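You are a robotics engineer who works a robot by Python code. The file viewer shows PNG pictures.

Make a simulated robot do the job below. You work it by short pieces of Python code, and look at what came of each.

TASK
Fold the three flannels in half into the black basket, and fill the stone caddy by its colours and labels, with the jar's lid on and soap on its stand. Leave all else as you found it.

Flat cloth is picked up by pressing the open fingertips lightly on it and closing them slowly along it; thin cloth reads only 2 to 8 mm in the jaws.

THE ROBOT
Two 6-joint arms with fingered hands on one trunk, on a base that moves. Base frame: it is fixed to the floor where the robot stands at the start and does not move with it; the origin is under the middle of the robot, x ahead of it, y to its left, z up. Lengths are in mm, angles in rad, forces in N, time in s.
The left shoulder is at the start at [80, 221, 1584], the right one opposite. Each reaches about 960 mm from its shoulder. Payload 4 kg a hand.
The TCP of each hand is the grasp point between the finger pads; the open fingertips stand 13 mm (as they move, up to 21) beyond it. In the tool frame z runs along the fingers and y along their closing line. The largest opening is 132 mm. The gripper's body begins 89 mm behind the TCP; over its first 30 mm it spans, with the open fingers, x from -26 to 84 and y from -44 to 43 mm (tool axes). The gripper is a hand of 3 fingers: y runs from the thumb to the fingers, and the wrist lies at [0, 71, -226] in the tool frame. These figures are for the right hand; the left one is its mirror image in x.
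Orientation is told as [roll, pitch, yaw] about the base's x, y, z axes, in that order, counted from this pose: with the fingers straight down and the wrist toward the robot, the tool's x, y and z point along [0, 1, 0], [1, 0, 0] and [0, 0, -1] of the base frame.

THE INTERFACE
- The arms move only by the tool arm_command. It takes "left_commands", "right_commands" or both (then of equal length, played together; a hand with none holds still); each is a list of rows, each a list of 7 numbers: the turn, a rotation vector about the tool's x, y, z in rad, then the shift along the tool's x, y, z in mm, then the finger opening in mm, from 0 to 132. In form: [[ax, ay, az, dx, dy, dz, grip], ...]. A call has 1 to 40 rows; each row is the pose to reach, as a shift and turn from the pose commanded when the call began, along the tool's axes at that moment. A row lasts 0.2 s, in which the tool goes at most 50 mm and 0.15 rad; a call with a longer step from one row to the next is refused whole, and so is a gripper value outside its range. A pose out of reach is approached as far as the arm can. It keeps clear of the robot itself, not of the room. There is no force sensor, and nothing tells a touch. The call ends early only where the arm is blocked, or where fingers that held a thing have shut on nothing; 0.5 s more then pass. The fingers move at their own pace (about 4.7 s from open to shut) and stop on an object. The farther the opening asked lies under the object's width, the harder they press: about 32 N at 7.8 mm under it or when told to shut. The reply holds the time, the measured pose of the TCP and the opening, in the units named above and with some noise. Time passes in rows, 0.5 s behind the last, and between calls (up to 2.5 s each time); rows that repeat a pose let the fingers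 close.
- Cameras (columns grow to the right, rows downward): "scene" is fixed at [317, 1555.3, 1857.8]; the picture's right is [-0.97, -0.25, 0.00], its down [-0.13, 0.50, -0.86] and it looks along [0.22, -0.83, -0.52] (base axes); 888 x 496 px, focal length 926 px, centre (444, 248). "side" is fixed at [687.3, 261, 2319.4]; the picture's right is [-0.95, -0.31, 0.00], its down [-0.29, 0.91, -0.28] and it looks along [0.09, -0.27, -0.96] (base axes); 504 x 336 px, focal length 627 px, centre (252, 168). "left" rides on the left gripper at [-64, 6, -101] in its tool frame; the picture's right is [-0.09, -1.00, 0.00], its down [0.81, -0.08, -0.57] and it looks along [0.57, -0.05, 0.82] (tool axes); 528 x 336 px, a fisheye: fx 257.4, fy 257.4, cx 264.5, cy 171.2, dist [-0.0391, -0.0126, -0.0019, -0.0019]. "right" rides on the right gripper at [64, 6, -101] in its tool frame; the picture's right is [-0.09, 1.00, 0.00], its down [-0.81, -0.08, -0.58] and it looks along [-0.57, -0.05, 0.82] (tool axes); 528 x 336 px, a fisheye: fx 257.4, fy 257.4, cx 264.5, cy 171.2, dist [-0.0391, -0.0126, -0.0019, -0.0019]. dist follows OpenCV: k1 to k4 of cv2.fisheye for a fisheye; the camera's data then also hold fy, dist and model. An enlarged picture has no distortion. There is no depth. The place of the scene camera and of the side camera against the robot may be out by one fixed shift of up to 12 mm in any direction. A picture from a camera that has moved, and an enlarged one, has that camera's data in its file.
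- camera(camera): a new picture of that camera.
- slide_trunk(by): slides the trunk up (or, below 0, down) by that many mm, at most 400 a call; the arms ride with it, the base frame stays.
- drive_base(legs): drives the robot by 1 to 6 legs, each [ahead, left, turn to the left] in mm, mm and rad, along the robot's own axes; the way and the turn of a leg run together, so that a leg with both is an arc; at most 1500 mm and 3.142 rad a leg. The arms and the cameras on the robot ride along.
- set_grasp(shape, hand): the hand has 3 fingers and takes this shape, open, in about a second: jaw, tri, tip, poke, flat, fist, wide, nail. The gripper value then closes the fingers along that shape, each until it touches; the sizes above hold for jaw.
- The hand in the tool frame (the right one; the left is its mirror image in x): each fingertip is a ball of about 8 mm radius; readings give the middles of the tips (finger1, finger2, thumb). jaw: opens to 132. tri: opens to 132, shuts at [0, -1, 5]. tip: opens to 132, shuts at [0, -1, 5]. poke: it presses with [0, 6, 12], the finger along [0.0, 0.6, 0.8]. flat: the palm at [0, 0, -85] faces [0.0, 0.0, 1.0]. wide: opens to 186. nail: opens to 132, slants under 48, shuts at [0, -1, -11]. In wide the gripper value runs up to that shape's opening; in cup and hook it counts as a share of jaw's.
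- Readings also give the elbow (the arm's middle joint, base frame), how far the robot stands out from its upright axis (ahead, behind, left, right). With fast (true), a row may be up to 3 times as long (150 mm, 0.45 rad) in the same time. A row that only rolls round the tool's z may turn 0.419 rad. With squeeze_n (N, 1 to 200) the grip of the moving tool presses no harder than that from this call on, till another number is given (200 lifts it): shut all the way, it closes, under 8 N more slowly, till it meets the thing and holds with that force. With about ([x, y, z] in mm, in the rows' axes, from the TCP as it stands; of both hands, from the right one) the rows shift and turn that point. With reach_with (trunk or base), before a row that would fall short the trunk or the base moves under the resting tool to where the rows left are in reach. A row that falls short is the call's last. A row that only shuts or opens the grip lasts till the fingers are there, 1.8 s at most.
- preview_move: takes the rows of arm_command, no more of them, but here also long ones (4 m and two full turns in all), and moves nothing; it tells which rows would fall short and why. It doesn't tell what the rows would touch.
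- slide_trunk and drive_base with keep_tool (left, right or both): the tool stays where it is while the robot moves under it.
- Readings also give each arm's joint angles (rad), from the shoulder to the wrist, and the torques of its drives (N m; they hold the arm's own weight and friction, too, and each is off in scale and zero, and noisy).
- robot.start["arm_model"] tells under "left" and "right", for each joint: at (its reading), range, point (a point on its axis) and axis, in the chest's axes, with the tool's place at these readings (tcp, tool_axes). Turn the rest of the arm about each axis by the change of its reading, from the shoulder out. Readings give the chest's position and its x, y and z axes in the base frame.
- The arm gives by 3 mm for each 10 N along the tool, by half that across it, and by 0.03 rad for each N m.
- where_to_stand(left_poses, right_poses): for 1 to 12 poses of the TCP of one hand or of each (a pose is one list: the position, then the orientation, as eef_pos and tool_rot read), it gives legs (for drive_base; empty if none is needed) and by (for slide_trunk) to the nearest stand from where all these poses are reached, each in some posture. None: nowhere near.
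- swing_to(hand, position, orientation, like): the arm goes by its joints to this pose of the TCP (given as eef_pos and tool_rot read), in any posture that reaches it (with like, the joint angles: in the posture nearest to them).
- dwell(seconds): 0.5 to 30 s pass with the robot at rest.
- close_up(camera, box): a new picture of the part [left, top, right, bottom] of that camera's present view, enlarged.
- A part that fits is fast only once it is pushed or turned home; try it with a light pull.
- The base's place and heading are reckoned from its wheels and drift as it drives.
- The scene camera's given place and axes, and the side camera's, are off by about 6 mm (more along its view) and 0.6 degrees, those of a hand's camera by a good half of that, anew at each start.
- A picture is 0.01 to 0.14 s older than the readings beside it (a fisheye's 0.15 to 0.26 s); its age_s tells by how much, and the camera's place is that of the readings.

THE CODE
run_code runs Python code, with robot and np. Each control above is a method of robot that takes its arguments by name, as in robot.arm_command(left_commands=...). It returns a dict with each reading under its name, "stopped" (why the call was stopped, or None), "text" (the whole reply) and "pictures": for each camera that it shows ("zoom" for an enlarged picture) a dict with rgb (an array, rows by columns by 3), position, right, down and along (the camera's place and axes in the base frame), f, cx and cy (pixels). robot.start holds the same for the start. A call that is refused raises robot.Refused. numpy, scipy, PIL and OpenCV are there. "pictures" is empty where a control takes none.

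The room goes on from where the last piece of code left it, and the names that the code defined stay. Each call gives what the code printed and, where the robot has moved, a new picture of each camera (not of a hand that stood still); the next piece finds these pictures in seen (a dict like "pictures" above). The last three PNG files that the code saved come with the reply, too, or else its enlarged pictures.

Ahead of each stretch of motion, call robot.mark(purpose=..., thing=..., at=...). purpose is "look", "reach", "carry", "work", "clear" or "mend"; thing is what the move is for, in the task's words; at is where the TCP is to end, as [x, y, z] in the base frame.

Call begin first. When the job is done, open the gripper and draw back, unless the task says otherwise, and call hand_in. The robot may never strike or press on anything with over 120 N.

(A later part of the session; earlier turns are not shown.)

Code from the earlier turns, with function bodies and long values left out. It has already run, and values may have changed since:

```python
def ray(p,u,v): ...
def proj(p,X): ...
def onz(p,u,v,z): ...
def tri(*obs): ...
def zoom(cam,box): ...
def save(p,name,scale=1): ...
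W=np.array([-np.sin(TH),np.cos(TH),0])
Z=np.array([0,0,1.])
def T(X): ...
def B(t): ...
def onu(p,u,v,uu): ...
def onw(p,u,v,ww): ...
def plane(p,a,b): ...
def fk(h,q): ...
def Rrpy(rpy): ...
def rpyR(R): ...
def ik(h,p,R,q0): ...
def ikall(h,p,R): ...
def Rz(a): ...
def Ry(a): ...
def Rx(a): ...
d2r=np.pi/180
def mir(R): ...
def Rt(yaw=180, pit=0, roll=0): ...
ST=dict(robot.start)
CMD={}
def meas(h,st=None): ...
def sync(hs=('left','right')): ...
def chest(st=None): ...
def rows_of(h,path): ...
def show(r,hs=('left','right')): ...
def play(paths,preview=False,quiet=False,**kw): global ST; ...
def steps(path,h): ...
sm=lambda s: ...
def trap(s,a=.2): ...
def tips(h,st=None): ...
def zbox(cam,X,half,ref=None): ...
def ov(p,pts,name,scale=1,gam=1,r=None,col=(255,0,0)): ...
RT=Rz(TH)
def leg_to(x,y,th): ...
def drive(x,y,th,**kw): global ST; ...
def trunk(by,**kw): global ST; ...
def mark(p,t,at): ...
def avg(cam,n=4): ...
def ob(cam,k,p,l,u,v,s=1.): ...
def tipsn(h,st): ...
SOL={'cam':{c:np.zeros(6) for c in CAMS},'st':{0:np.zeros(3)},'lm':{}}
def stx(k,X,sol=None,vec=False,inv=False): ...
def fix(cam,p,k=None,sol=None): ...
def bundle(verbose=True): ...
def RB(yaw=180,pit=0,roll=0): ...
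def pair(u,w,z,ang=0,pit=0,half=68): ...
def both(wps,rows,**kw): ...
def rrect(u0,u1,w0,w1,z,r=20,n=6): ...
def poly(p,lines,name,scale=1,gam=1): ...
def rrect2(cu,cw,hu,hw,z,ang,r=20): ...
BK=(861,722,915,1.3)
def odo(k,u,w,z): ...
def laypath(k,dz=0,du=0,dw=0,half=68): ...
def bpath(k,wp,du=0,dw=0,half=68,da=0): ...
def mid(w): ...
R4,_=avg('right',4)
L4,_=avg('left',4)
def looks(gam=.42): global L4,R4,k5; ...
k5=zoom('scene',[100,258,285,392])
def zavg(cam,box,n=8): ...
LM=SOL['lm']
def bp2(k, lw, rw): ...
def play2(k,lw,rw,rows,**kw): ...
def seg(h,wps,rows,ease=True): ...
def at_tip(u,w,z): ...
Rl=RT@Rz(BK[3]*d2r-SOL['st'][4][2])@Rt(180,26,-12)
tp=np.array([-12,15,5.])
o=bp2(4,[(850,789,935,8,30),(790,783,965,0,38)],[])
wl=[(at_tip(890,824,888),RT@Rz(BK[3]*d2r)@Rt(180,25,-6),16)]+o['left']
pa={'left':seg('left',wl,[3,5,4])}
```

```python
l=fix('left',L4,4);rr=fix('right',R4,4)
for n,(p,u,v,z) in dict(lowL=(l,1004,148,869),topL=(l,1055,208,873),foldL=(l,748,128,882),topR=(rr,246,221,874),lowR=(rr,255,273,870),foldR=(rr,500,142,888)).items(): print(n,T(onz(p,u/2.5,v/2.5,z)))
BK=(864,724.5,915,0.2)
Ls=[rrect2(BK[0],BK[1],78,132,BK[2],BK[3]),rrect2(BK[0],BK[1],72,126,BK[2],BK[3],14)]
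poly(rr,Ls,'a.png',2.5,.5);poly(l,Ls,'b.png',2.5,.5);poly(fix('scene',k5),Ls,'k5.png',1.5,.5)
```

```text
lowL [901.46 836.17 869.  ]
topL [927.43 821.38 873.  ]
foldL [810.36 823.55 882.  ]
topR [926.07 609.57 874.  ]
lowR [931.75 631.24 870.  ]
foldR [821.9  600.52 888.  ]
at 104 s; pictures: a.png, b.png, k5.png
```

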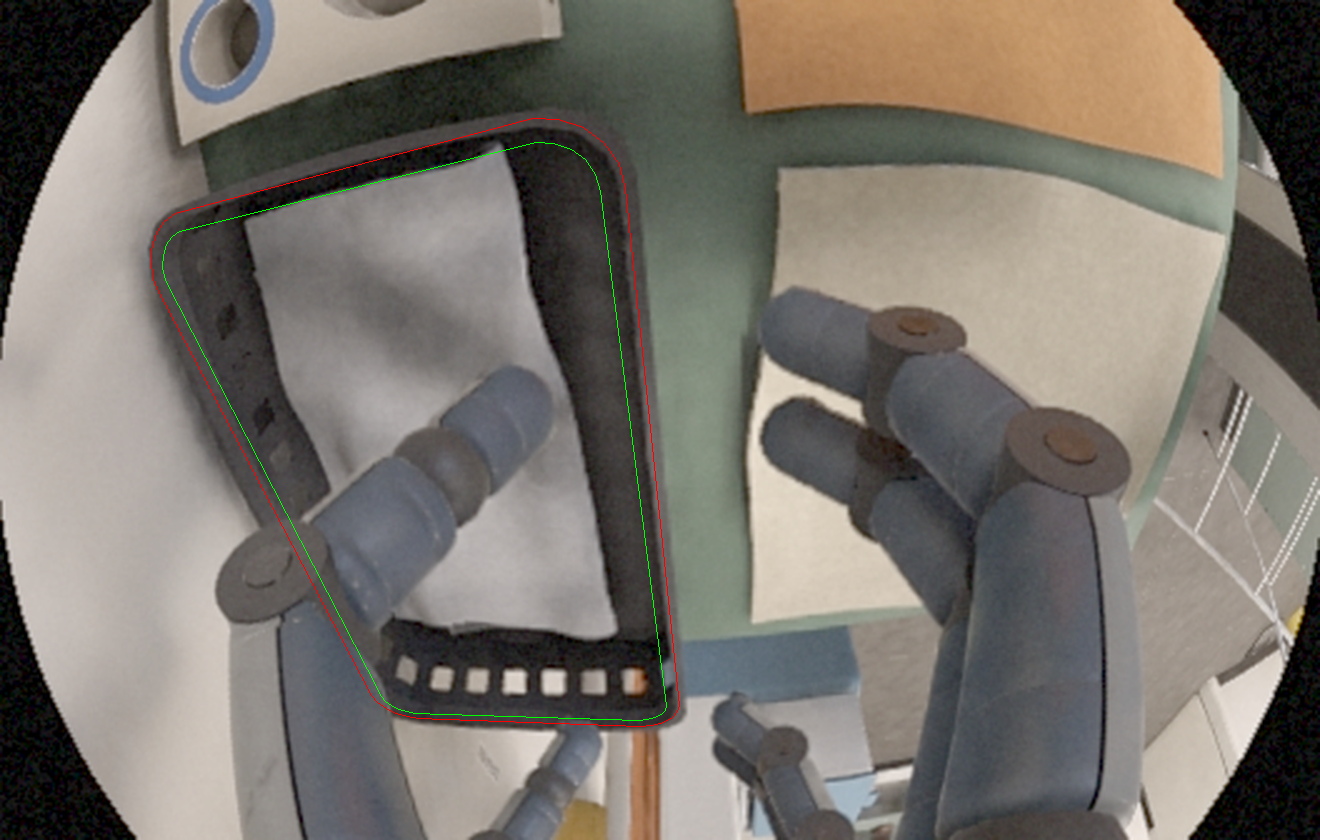

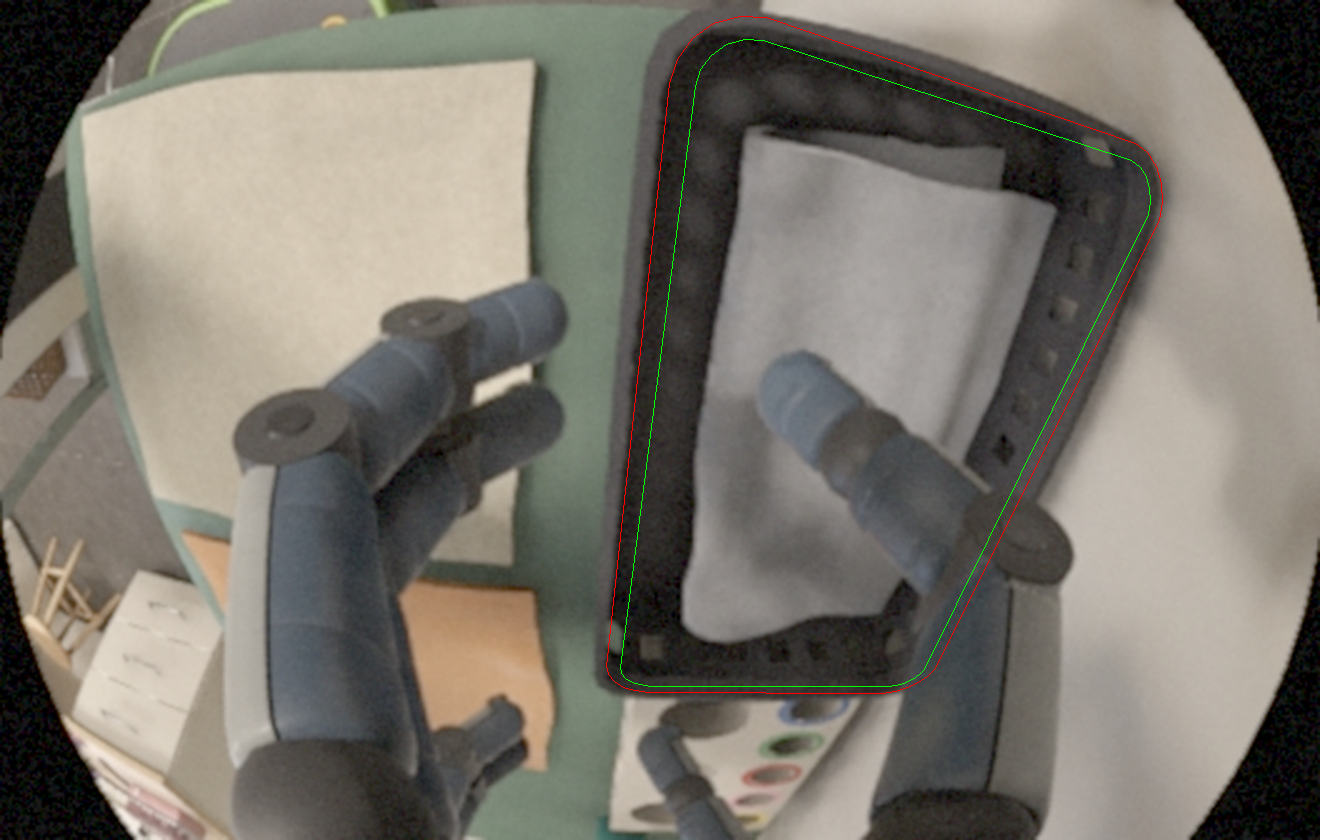

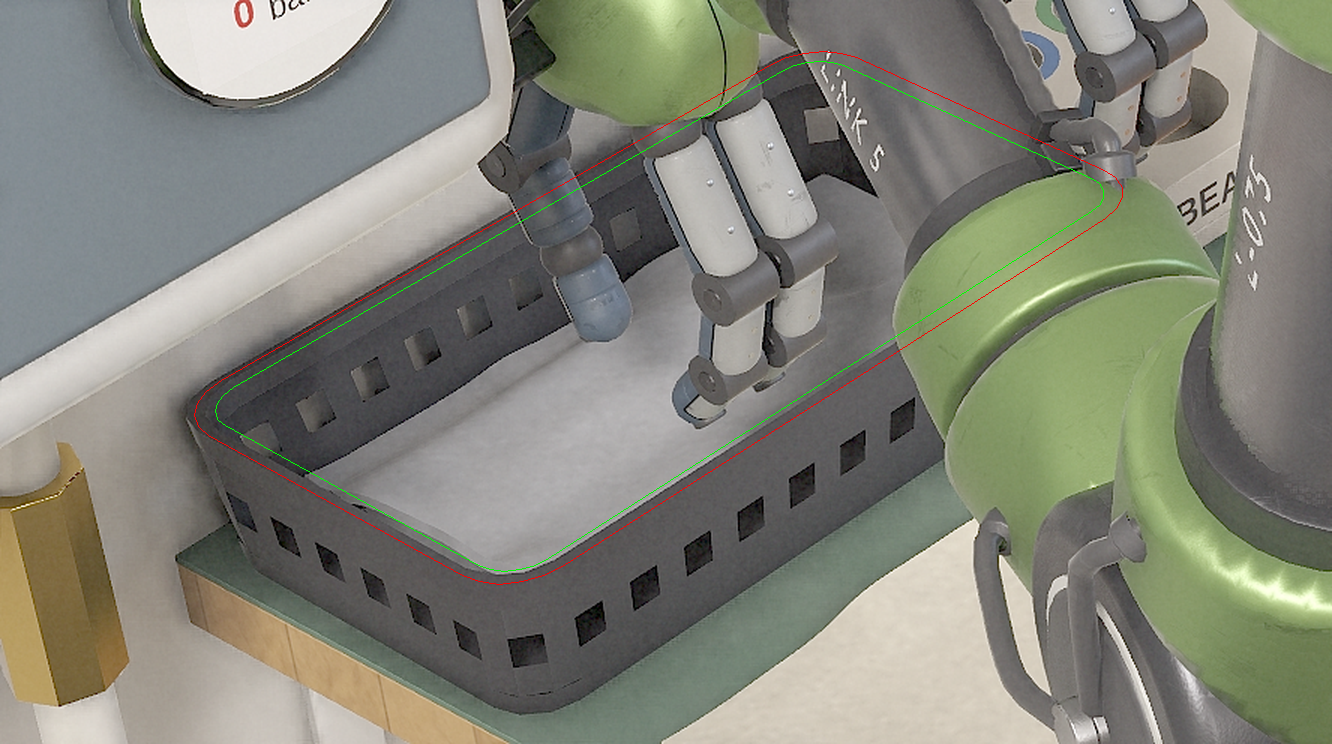

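```python
BK=(863,724,915,0.3)
cs=np.array([T(stx(4,LM[n],inv=True)) for n in('b1','b2','b3','b4')]);print(cs)
print([T(stx(4,onz(p,u/2.5,v/2.5,866.3),inv=True)) for p,u,v in ((l,535,60),(rr,779,170),(rr,1224,236),(l,83,117))])
bc=cs.mean(0);d=(cs[0]+cs[3]-cs[1]-cs[2])/2;bang=np.degrees(np.arctan2(-d[0],d[1]));print(bc,bang)
pa=both([(pair(720,bc[1]-3,955,bang/2),37),(pair(bc[0]-5,bc[1]+1.3,895,bang),37),(pair(bc[0]-5,bc[1]+1.3,873,bang),37)],[4,5,4])
mark('reach','beige flannel',B([bc[0]-5,bc[1],873]))
r=play(pa)
R7,_=avg('right');L7,_=avg('left');ST7=ST
ov(R7,[],'a.png',2.5,.8);ov(L7,[],'b.png',2.5,.8)
```

```text
[[758.56 838.1  866.26]
 [751.6  620.99 866.54]
 [532.02 629.78 866.29]
 [539.05 846.58 866.41]]
[array([752.42, 837.87, 866.3 ]), array([748.82, 620.54, 866.3 ]), array([530.56, 628.77, 866.3 ]), array([531.44, 844.94, 866.3 ])]
[645.31 733.86 866.37] -1.847623977200207
t 107.1 stopped: None base [459.0, 605.2, -0.369] chest z 1463.8
  left T [642.31 801.79 876.4 ] err [-0.19 -1.33  3.4 ] rot [-0.0, -0.005, 0.001] w 39.1 tips [[-12.0, 27.2, 5.6], [11.6, 27.2, 4.1], [-0.8, -28.0, 3.8]] 
     q [-0.487, -0.183, 0.0, 1.904, -0.33, -1.094, -2.627] tq [-0.32, 4.77, -0.4, 3.94, 0.26, 0.51, 0.05]
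  right T [638.56 666.22 876.2 ] err [ 0.44 -0.98  3.2 ] rot [-0.002, 0.001, 0.003] w 38.1 tips [[11.9, 27.5, 5.1], [-12.8, 26.1, 4.7], [0.2, -28.1, 4.2]] 
     q [-0.529, -0.171, 0.0, 1.892, -0.386, -1.133, -2.527] tq [0.52, 4.49, -0.61, 4.35, 0.22, 0.43, 0.2]
at 107 s; pictures: scene, right, left, side, a.png, b.png
```

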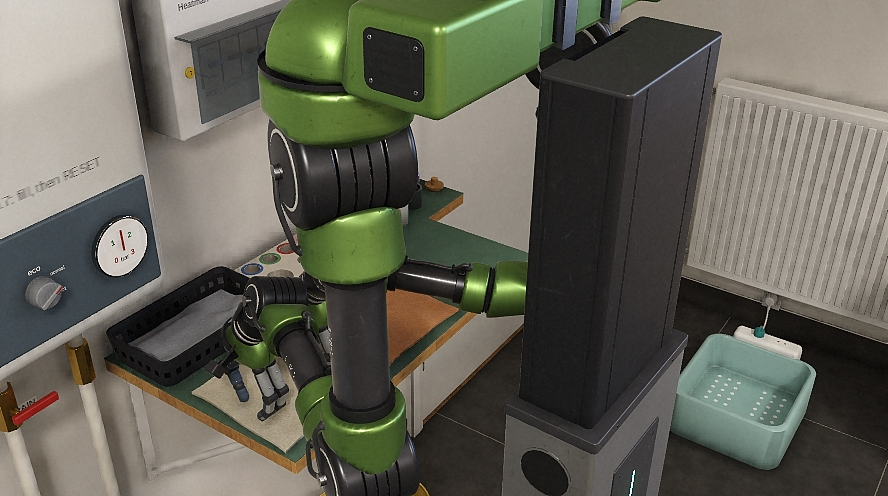

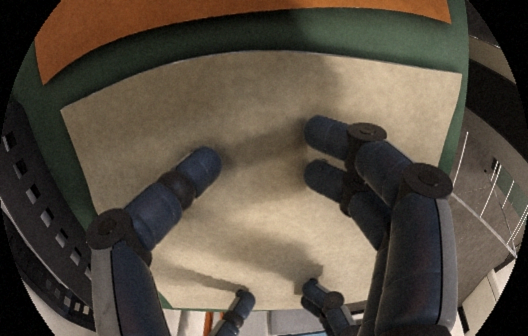

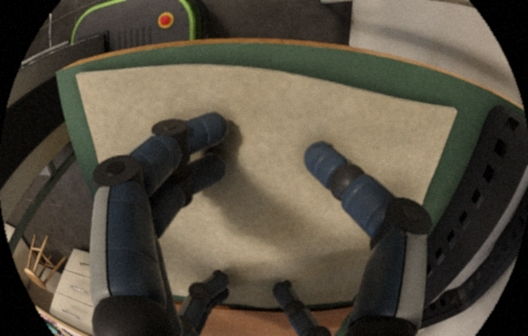

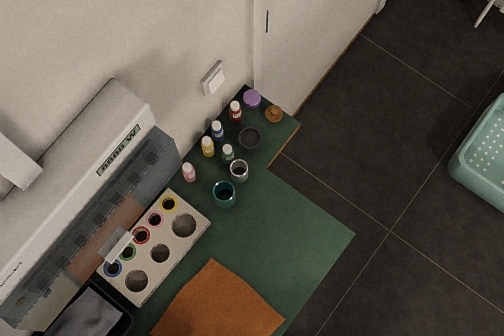

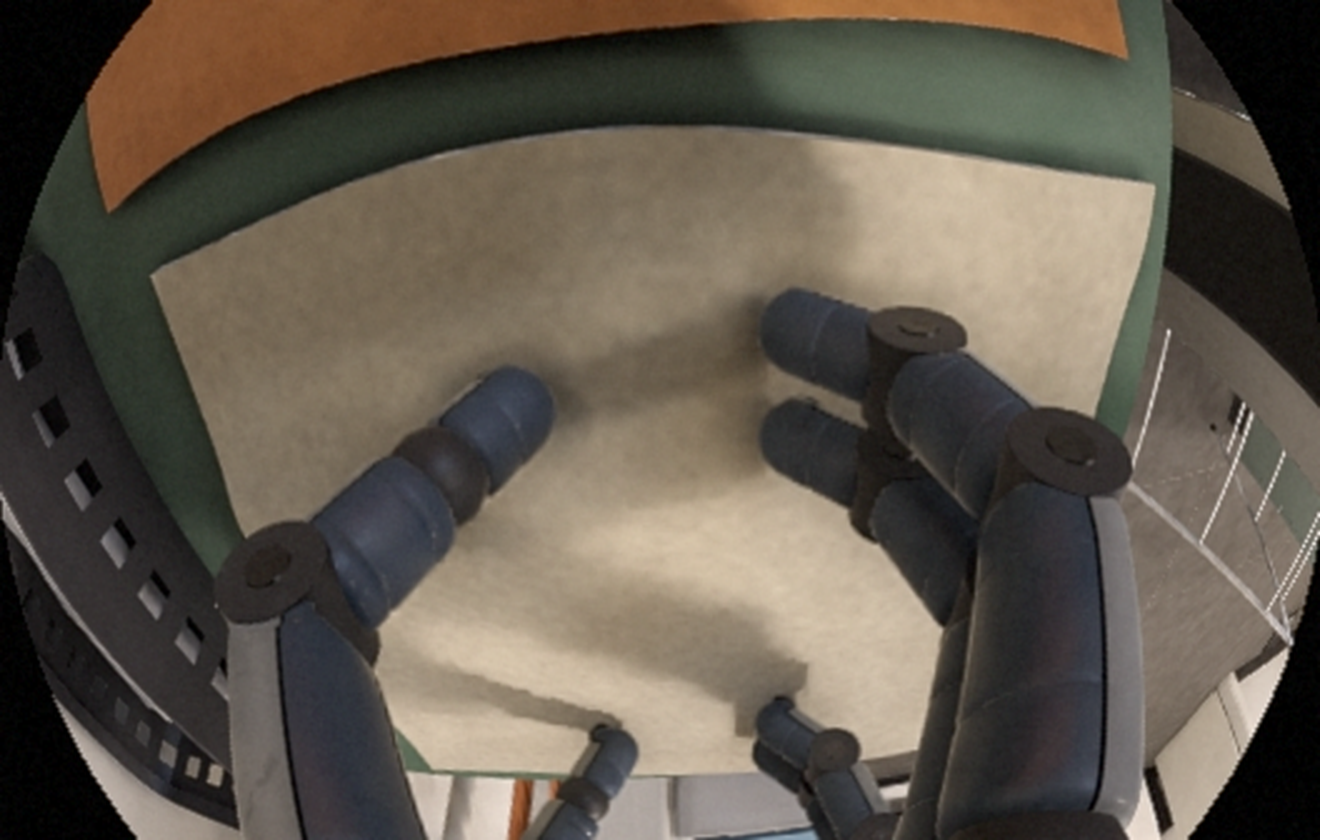

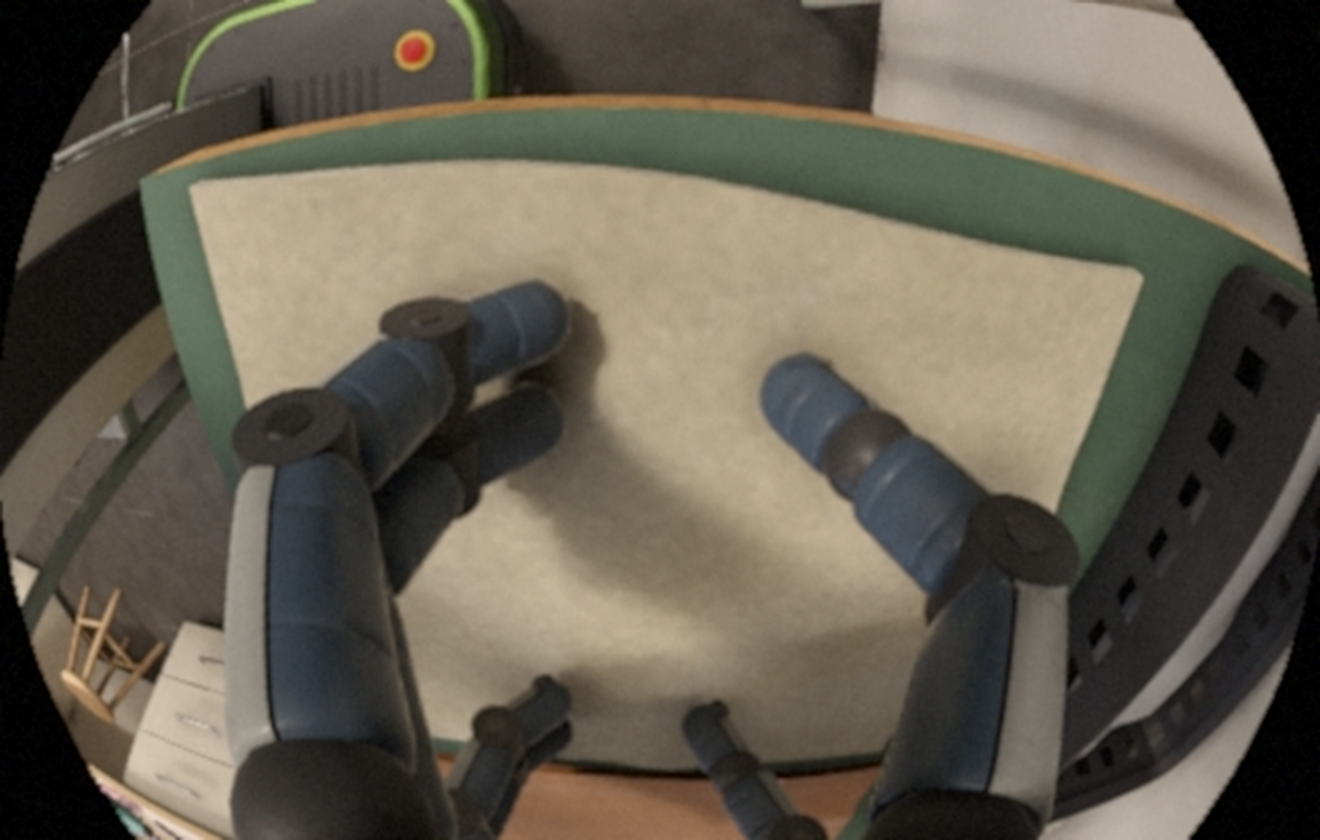

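```python
def rel(h,pic,u,v,st=None,z=866.3):
    p,R=meas(h,st);X=onz(fix(h,pic),u,v,z);d=R.T@(X-p);return np.array([-d[1],d[0]])
print('right far/near',rel('right',R7,151/2.5,274/2.5),rel('right',R7,1156/2.5,185/2.5))
print('left far/near',rel('left',L7,1143/2.5,272/2.5),rel('left',L7,189/2.5,186/2.5))
```

```text
right far/near [111.29  41.97] [-109.14   41.29]
left far/near [111.32 -40.9 ] [-108.03  -40.84]
at 107 s; pictures: none, as the robot has not moved
```

```python
u1=bc[0]-10
pa=both([(pair(u1+3,bc[1]+1.3,881,bang,-.5),37),(pair(u1,bc[1]+1.3,880,bang,-1),37),(pair(u1,bc[1]+1.3,873.3,bang,-1),37)],[1,1,2])
pp=pair(u1,bc[1]+1.3,873.3,bang,-1)
for h in pa: pa[h]+=[(pp[h][0],pp[h][1],float(g)) for g in [37]+list(np.linspace(37,0,10)[1:])+[0]]
r=play(pa,squeeze_n=12)
R7,_=avg('right');L7,_=avg('left');ST7=ST
ov(R7,[],'a.png',2.5,.8);ov(L7,[],'b.png',2.5,.8)
```

```text
t 111.0 stopped: None base [459.0, 605.2, -0.369] chest z 1463.6
  left T [636.12 801.46 874.8 ] err [-1.38 -1.67  1.5 ] rot [-0.0, -0.0, 0.001] w 12.2 tips [[-11.9, 9.1, 2.4], [12.3, 10.2, 3.3], [-0.2, -7.8, 1.3]] 
     q [-0.489, -0.187, 0.0, 1.908, -0.318, -1.114, -2.63] tq [-0.33, 5.96, -0.7, 6.49, -0.54, 0.69, -0.08]
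  right T [632.88 666.51 875.3 ] err [-0.24 -0.68  2.  ] rot [-0.001, -0.003, 0.003] w 13.9 tips [[12.0, 13.8, 4.3], [-12.7, 11.2, 3.8], [-0.5, -10.8, 2.3]] 
     q [-0.534, -0.176, 0.0, 1.899, -0.379, -1.147, -2.527] tq [1.29, 6.07, -0.46, 5.65, -0.58, 0.84, 0.01]
at 111 s; pictures: scene, right, left, side, a.png, b.png
```

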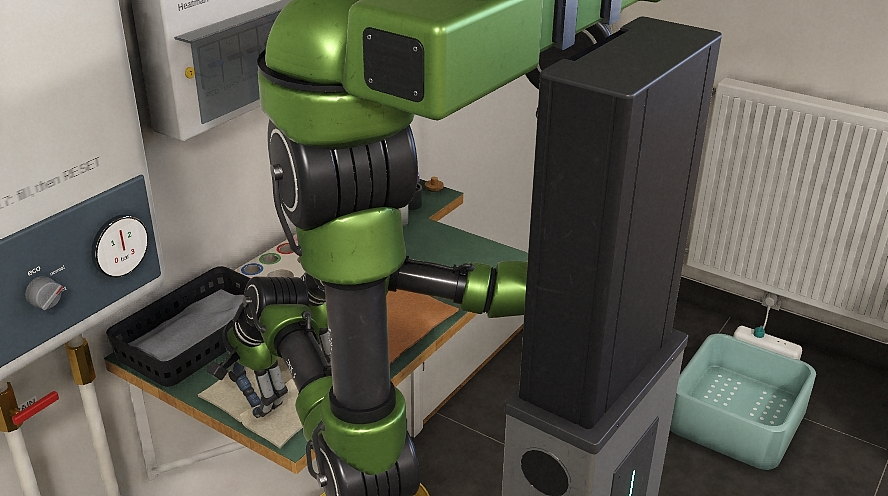

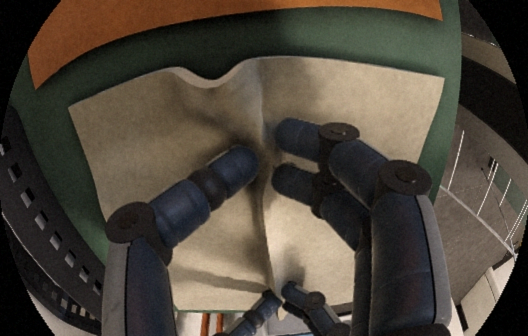

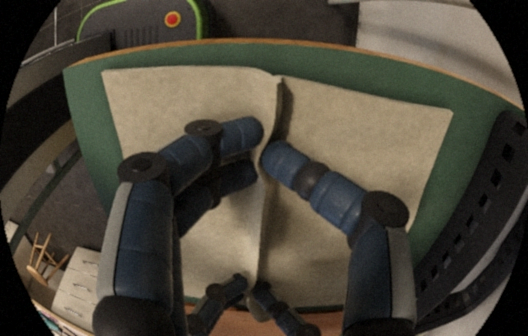

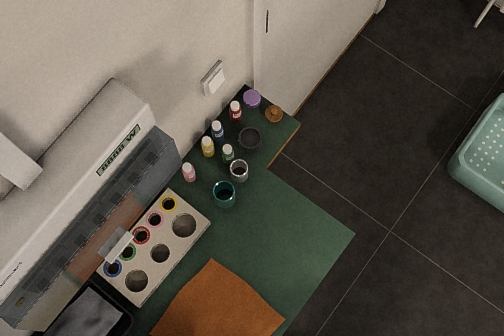

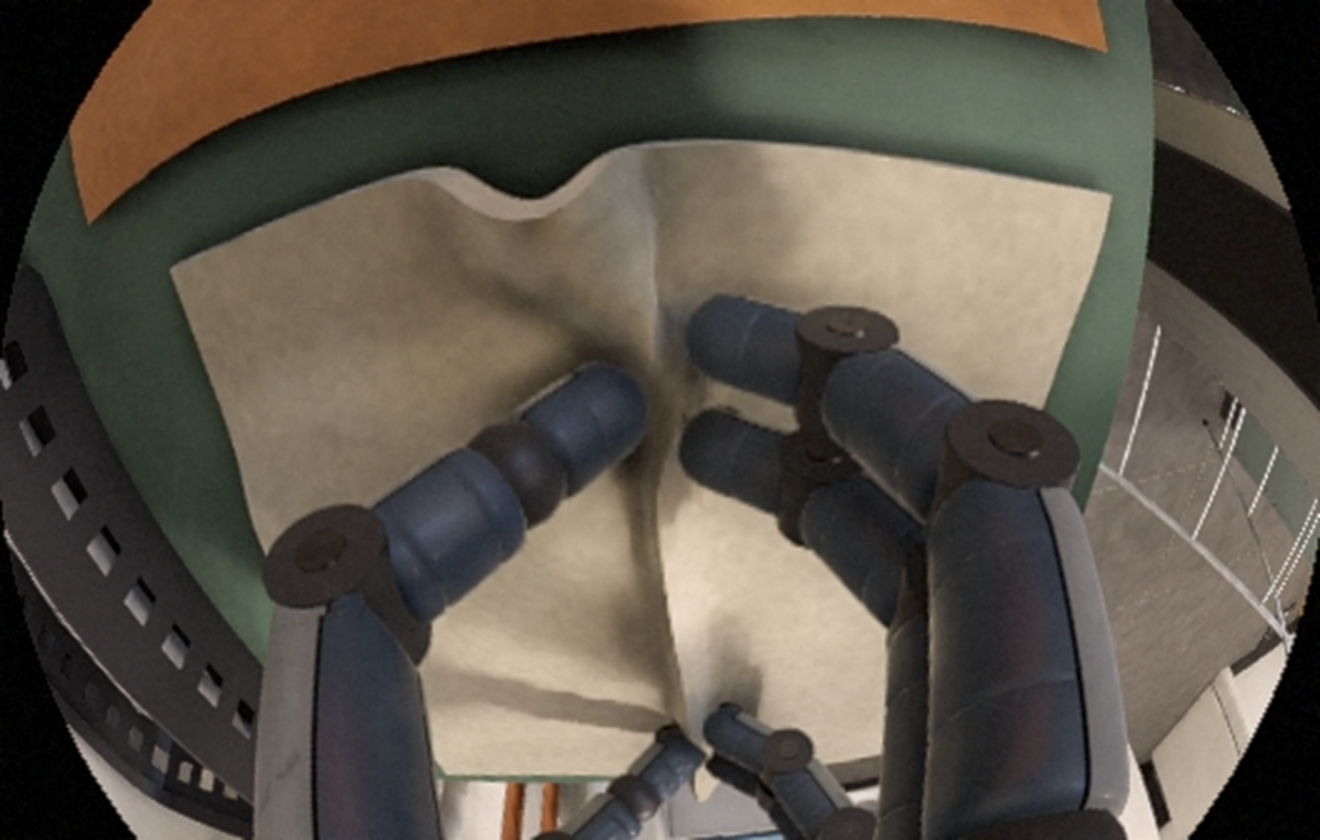

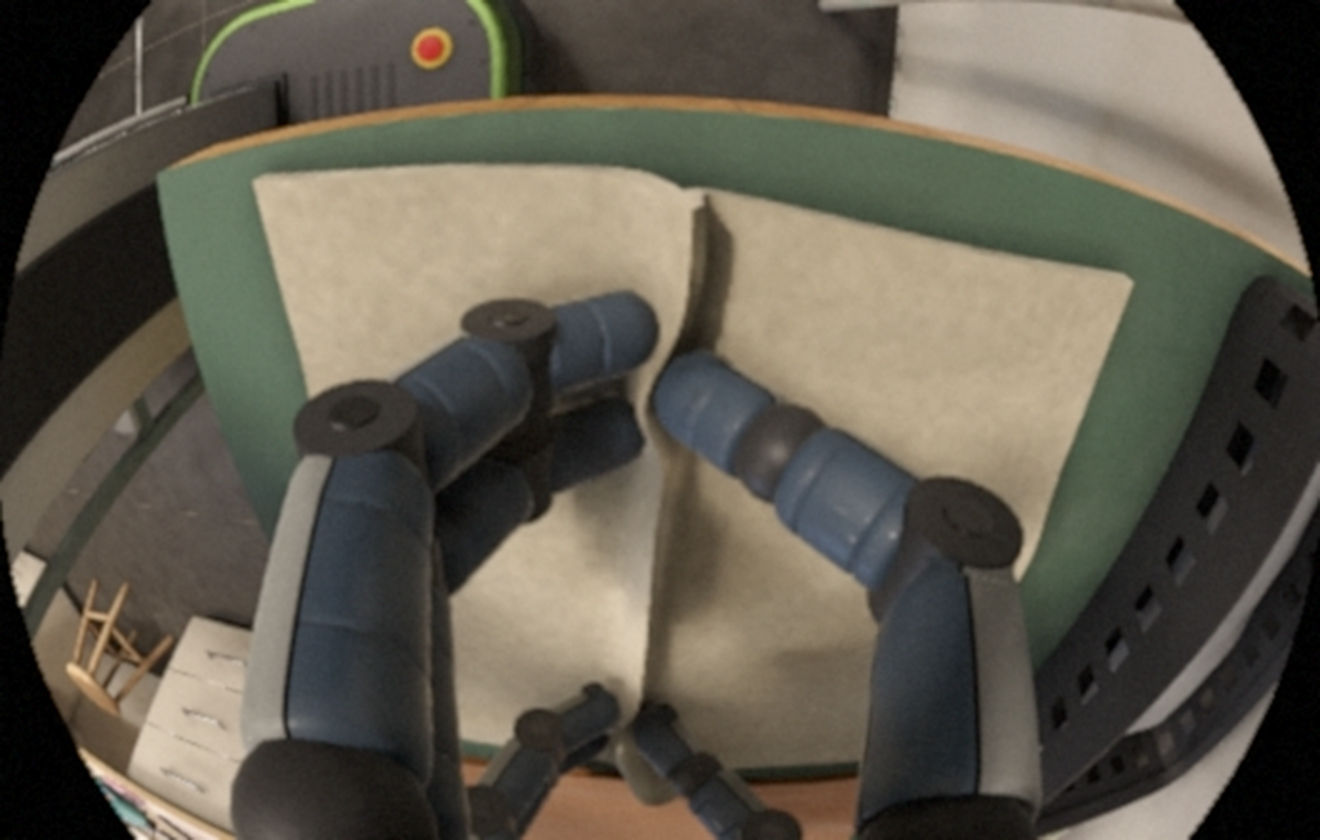

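```python
print('right far/near',rel('right',R7,170/2.5,269/2.5),rel('right',R7,1112/2.5,196/2.5))
print('left far/near',rel('left',L7,1133/2.5,279/2.5),rel('left',L7,253/2.5,178/2.5))
a=zoom('left',[200,50,340,220]);b=zoom('right',[160,40,340,220])
ov(a,[],'a.png',1.5,.8);ov(b,[],'b.png',1.5,.8)
```

```text
right far/near [101.24  41.84] [-95.87  36.94]
left far/near [104.79 -39.21] [-88.27 -40.47]
at 111 s; pictures: a.png, b.png
```

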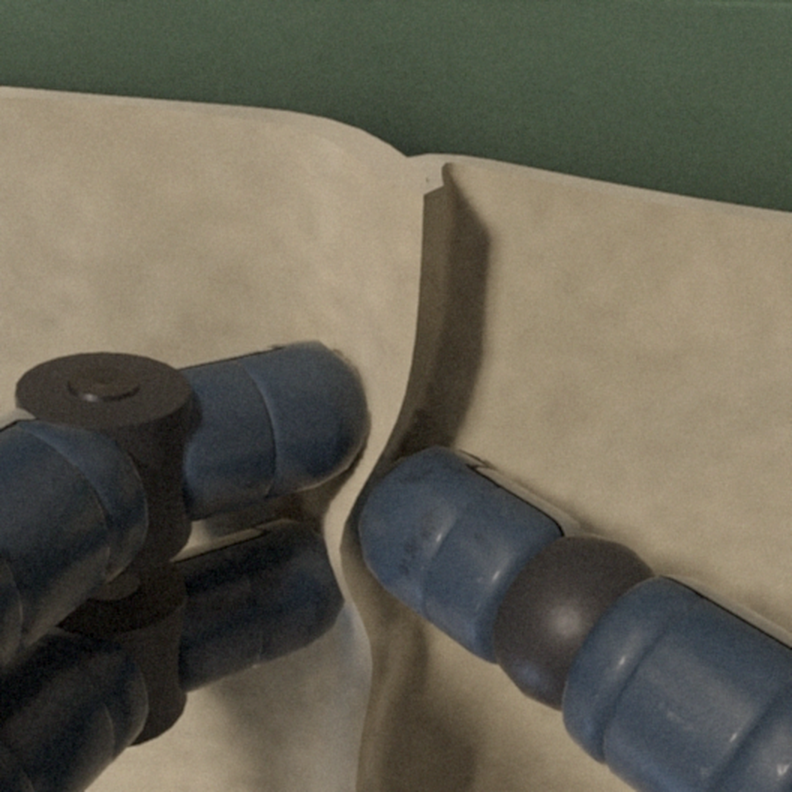

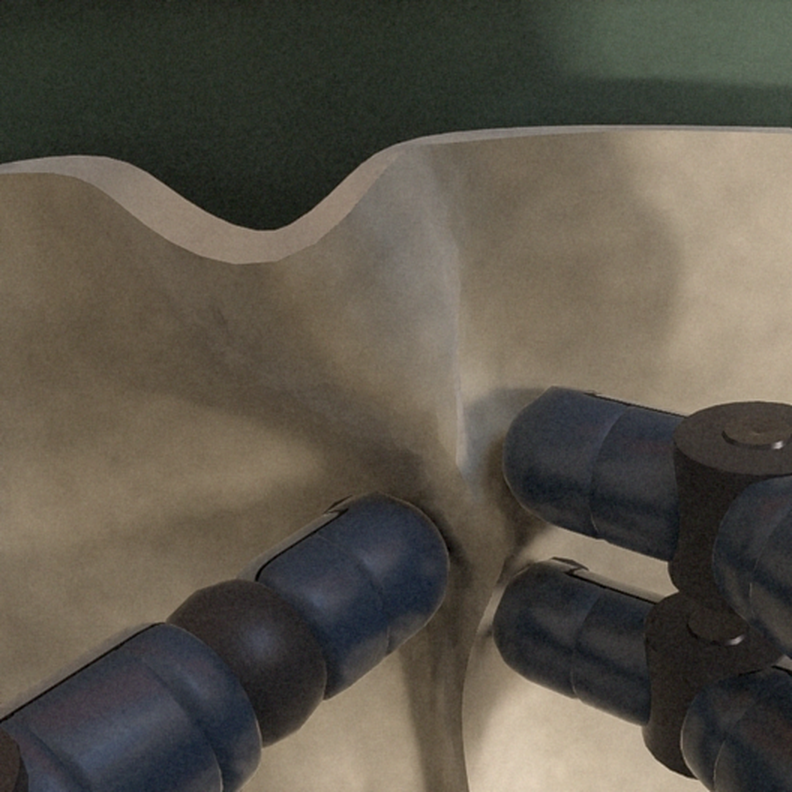

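```python
pa={h:[(pp[h][0],pp[h][1],0.)]*3 for h in pp}
r=play(pa,squeeze_n=22)
mark('work','beige flannel (fold in half)',B([660,730,995]))
pa=both([(pair(u1,bc[1]+1.3,895,bang,0),0),(pair(u1+5,bc[1],960,bang/2),0),(pair(665,728,995,0),0)],[3,4,3])
r=play(pa)
looks(.8)
k5=zoom('scene',[150,260,360,440]);ov(k5,[],'k5.png',1.5,.8)
```

```text
t 111.8 stopped: None base [459.0, 605.2, -0.369] chest z 1463.6
  left T [636.1  801.24 874.9 ] err [-1.4  -1.89  1.6 ] rot [-0.001, -0.001, 0.001] w 10.0 tips [[-12.2, 7.1, 3.3], [12.5, 8.7, 3.2], [-0.3, -7.0, -0.6]] 
     q [-0.49, -0.187, 0.0, 1.908, -0.318, -1.114, -2.63] tq [0.66, 5.59, -0.6, 6.47, -0.56, 0.67, -0.23]
  right T [632.59 666.72 875.4 ] err [-0.53 -0.48  2.1 ] rot [-0.001, -0.001, 0.003] w 12.6 tips [[12.1, 12.8, 5.5], [-12.4, 10.1, 2.6], [0.3, -6.9, -0.4]] 
     q [-0.534, -0.176, 0.0, 1.899, -0.377, -1.148, -2.527] tq [1.35, 6.53, -0.45, 6.2, -0.6, 0.79, -0.09]
t 114.4 stopped: None base [459.0, 605.2, -0.369] chest z 1463.6
  left T [664.37 793.95 995.3 ] err [-0.63 -2.05  0.3 ] rot [-0.001, 0.003, 0.0] w 9.9 tips [[-12.2, 7.1, 3.3], [11.9, 8.2, 3.0], [-0.3, -7.0, -0.6]] 
     q [-0.48, -0.049, 0.0, 2.133, -0.304, -1.449, -2.719] tq [1.5, 7.79, 0.13, 6.25, -0.77, 0.26, -0.4]
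  right T [665.06 658.79 995.3 ] err [ 0.06 -1.21  0.3 ] rot [0.005, 0.002, -0.005] w 11.8 tips [[11.3, 11.9, 4.5], [-12.4, 10.1, 2.6], [0.3, -6.9, -0.4]] 
     q [-0.464, -0.052, 0.0, 2.135, -0.293, -1.447, -2.733] tq [1.54, 8.48, -0.02, 6.61, -0.78, 0.3, -0.23]
at 117 s; pictures: scene, right, left, side, a.png, b.png, k5.png
```

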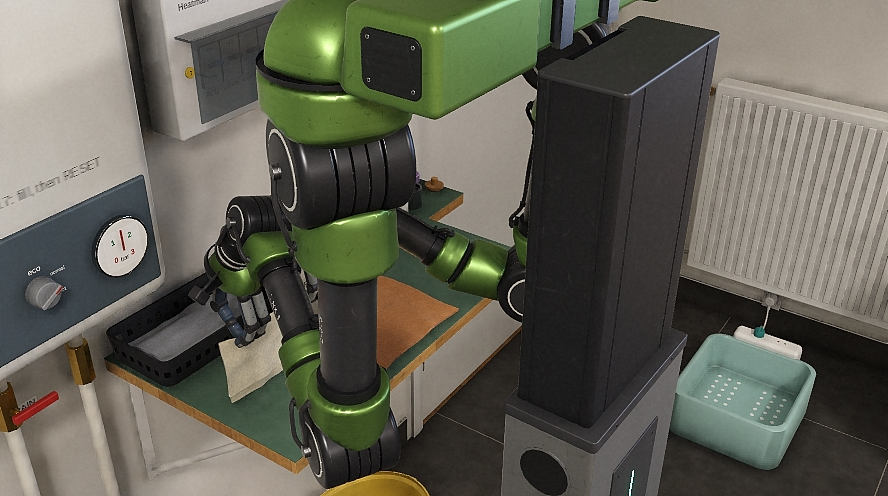

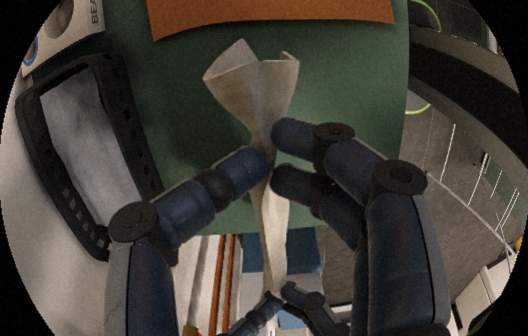

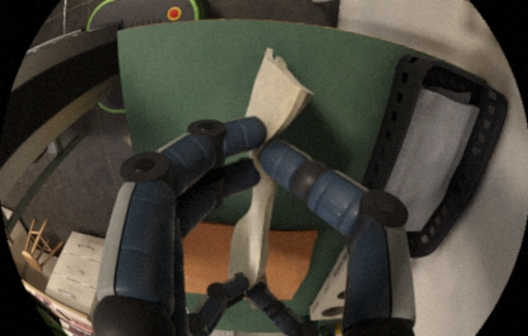

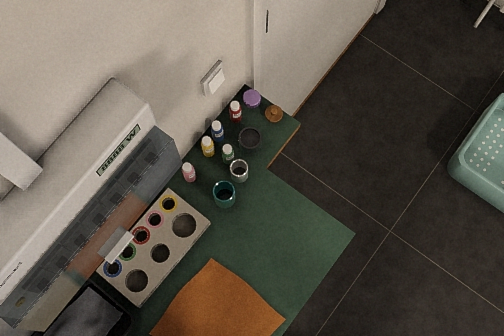

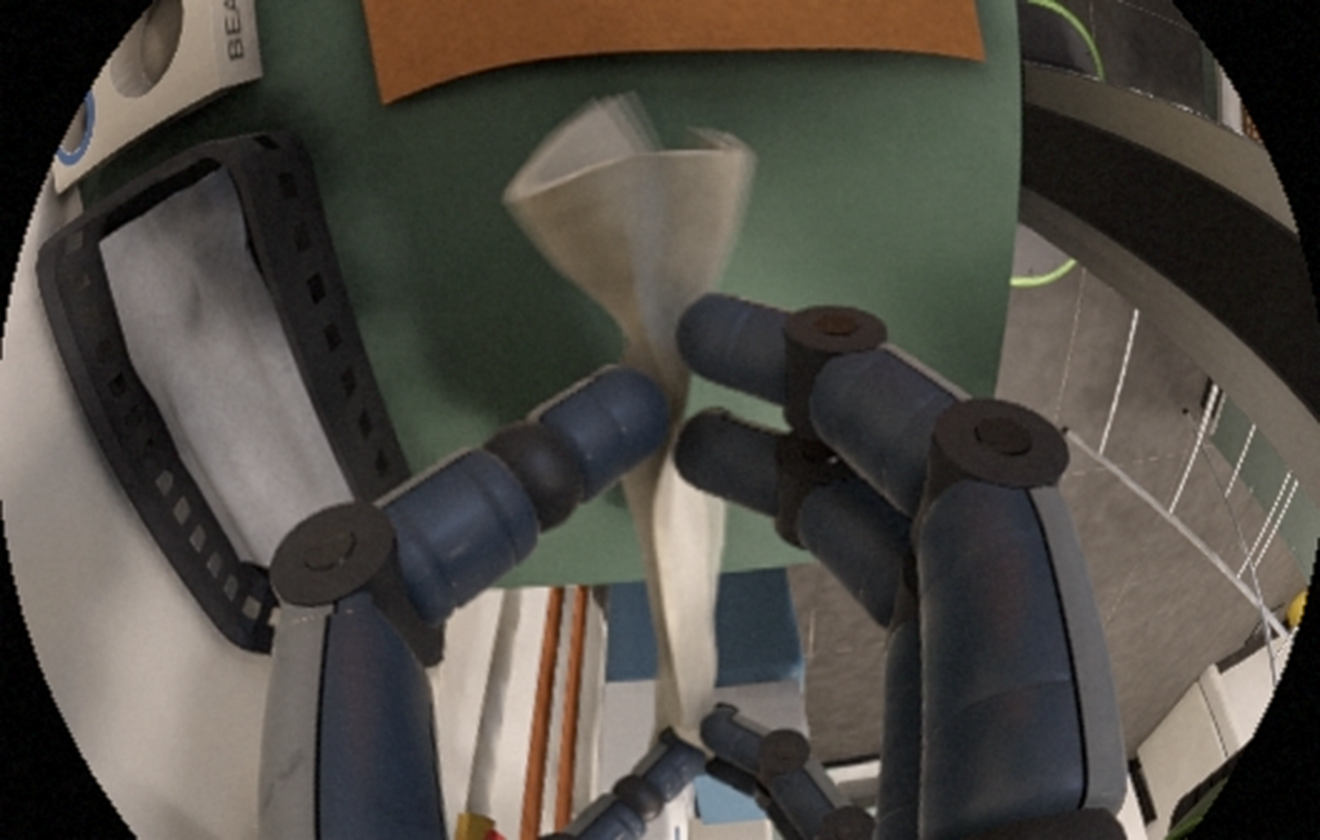

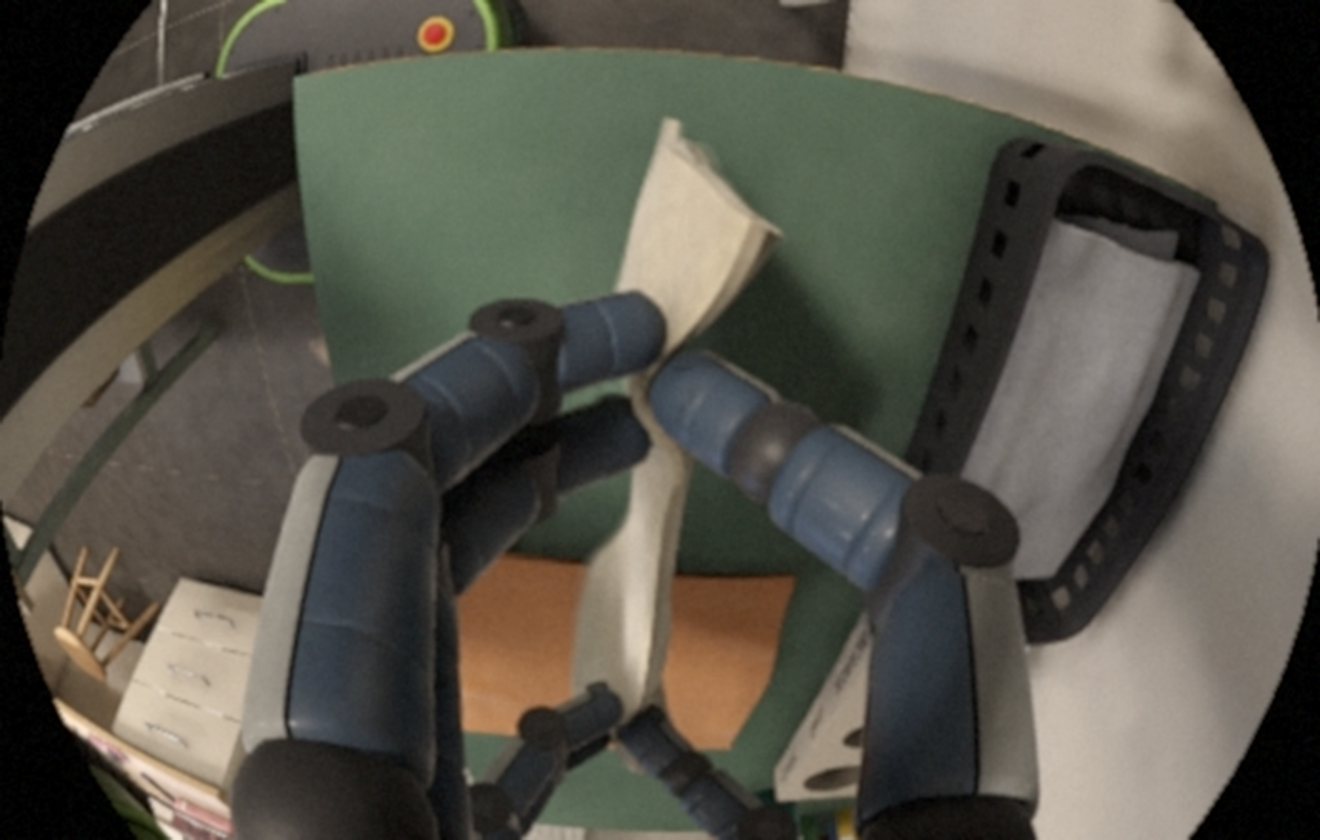

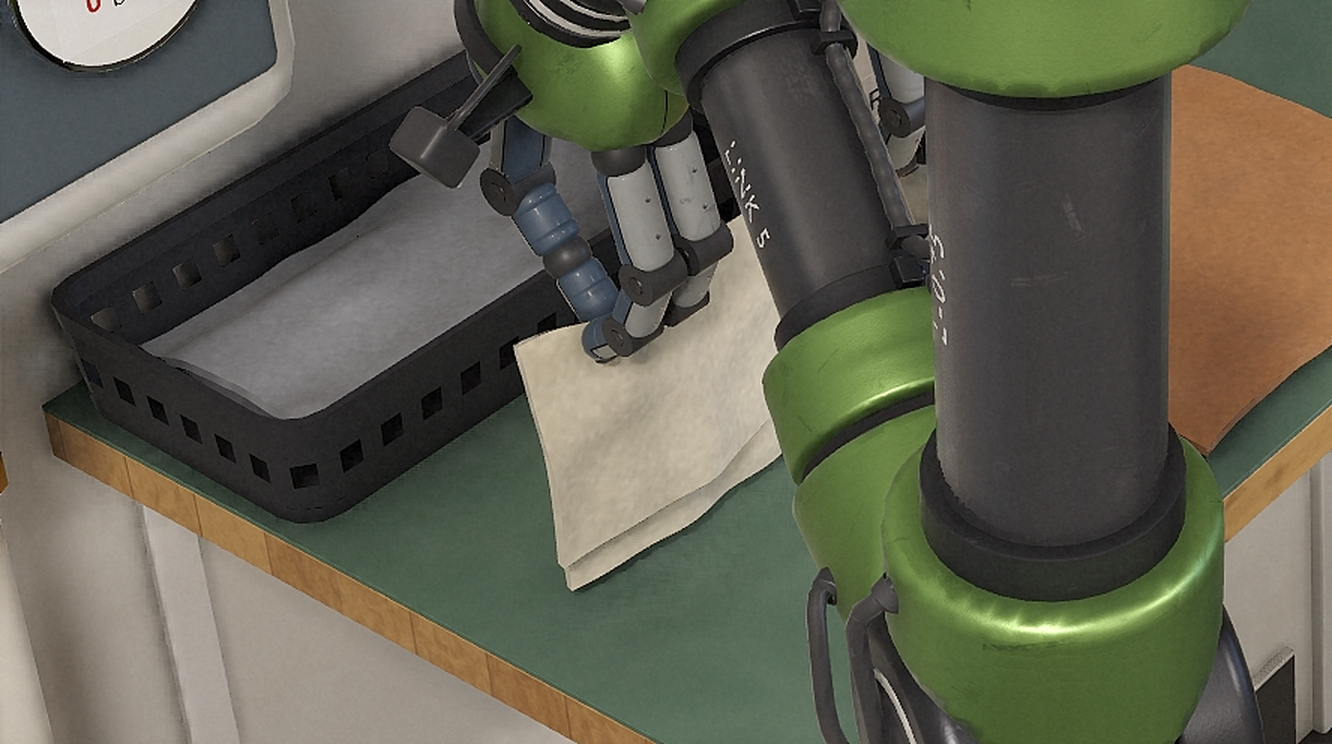

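```python
wp=bpath(4,[(748,984,0),(806,952,10),(850,931,20),(882,919,25),(901,905,27)],dw=1.5)
pa=both(wp,[5,4,4,4,4]);print(steps(pa['left'],'left'))
mark('carry','beige flannel',mid(wp[-1]))
r=play(pa)
looks(.55)
```

```text
(np.float64(23.809700481956195), 0.057268616126219106)
t 121.8 stopped: None base [459.0, 605.2, -0.369] chest z 1463.6
  left T [908.02 791.99 905.3 ] err [-0.04 -2.11  0.3 ] rot [0.003, 0.002, -0.002] w 9.8 tips [[-12.2, 7.1, 3.3], [11.9, 8.2, 3.0], [0.7, -7.2, 1.3]] 
     q [-0.34, 0.255, 0.0, 1.326, -0.663, -0.532, -2.412] tq [0.95, 13.11, 0.7, 6.86, -0.74, 0.5, -0.29]
  right T [909.68 657.63 905.2 ] err [ 0.88 -0.47  0.2 ] rot [0.002, 0.001, 0.001] w 10.3 tips [[12.4, 8.0, 3.5], [-11.8, 9.2, 2.9], [0.7, -6.1, -0.1]] 
     q [-0.319, 0.251, 0.0, 1.332, -0.613, -0.511, -2.464] tq [2.64, 14.76, -0.51, 7.19, -0.61, 0.46, -0.24]
at 122 s; pictures: scene, right, left, side, a.png, b.png, k5.png
```

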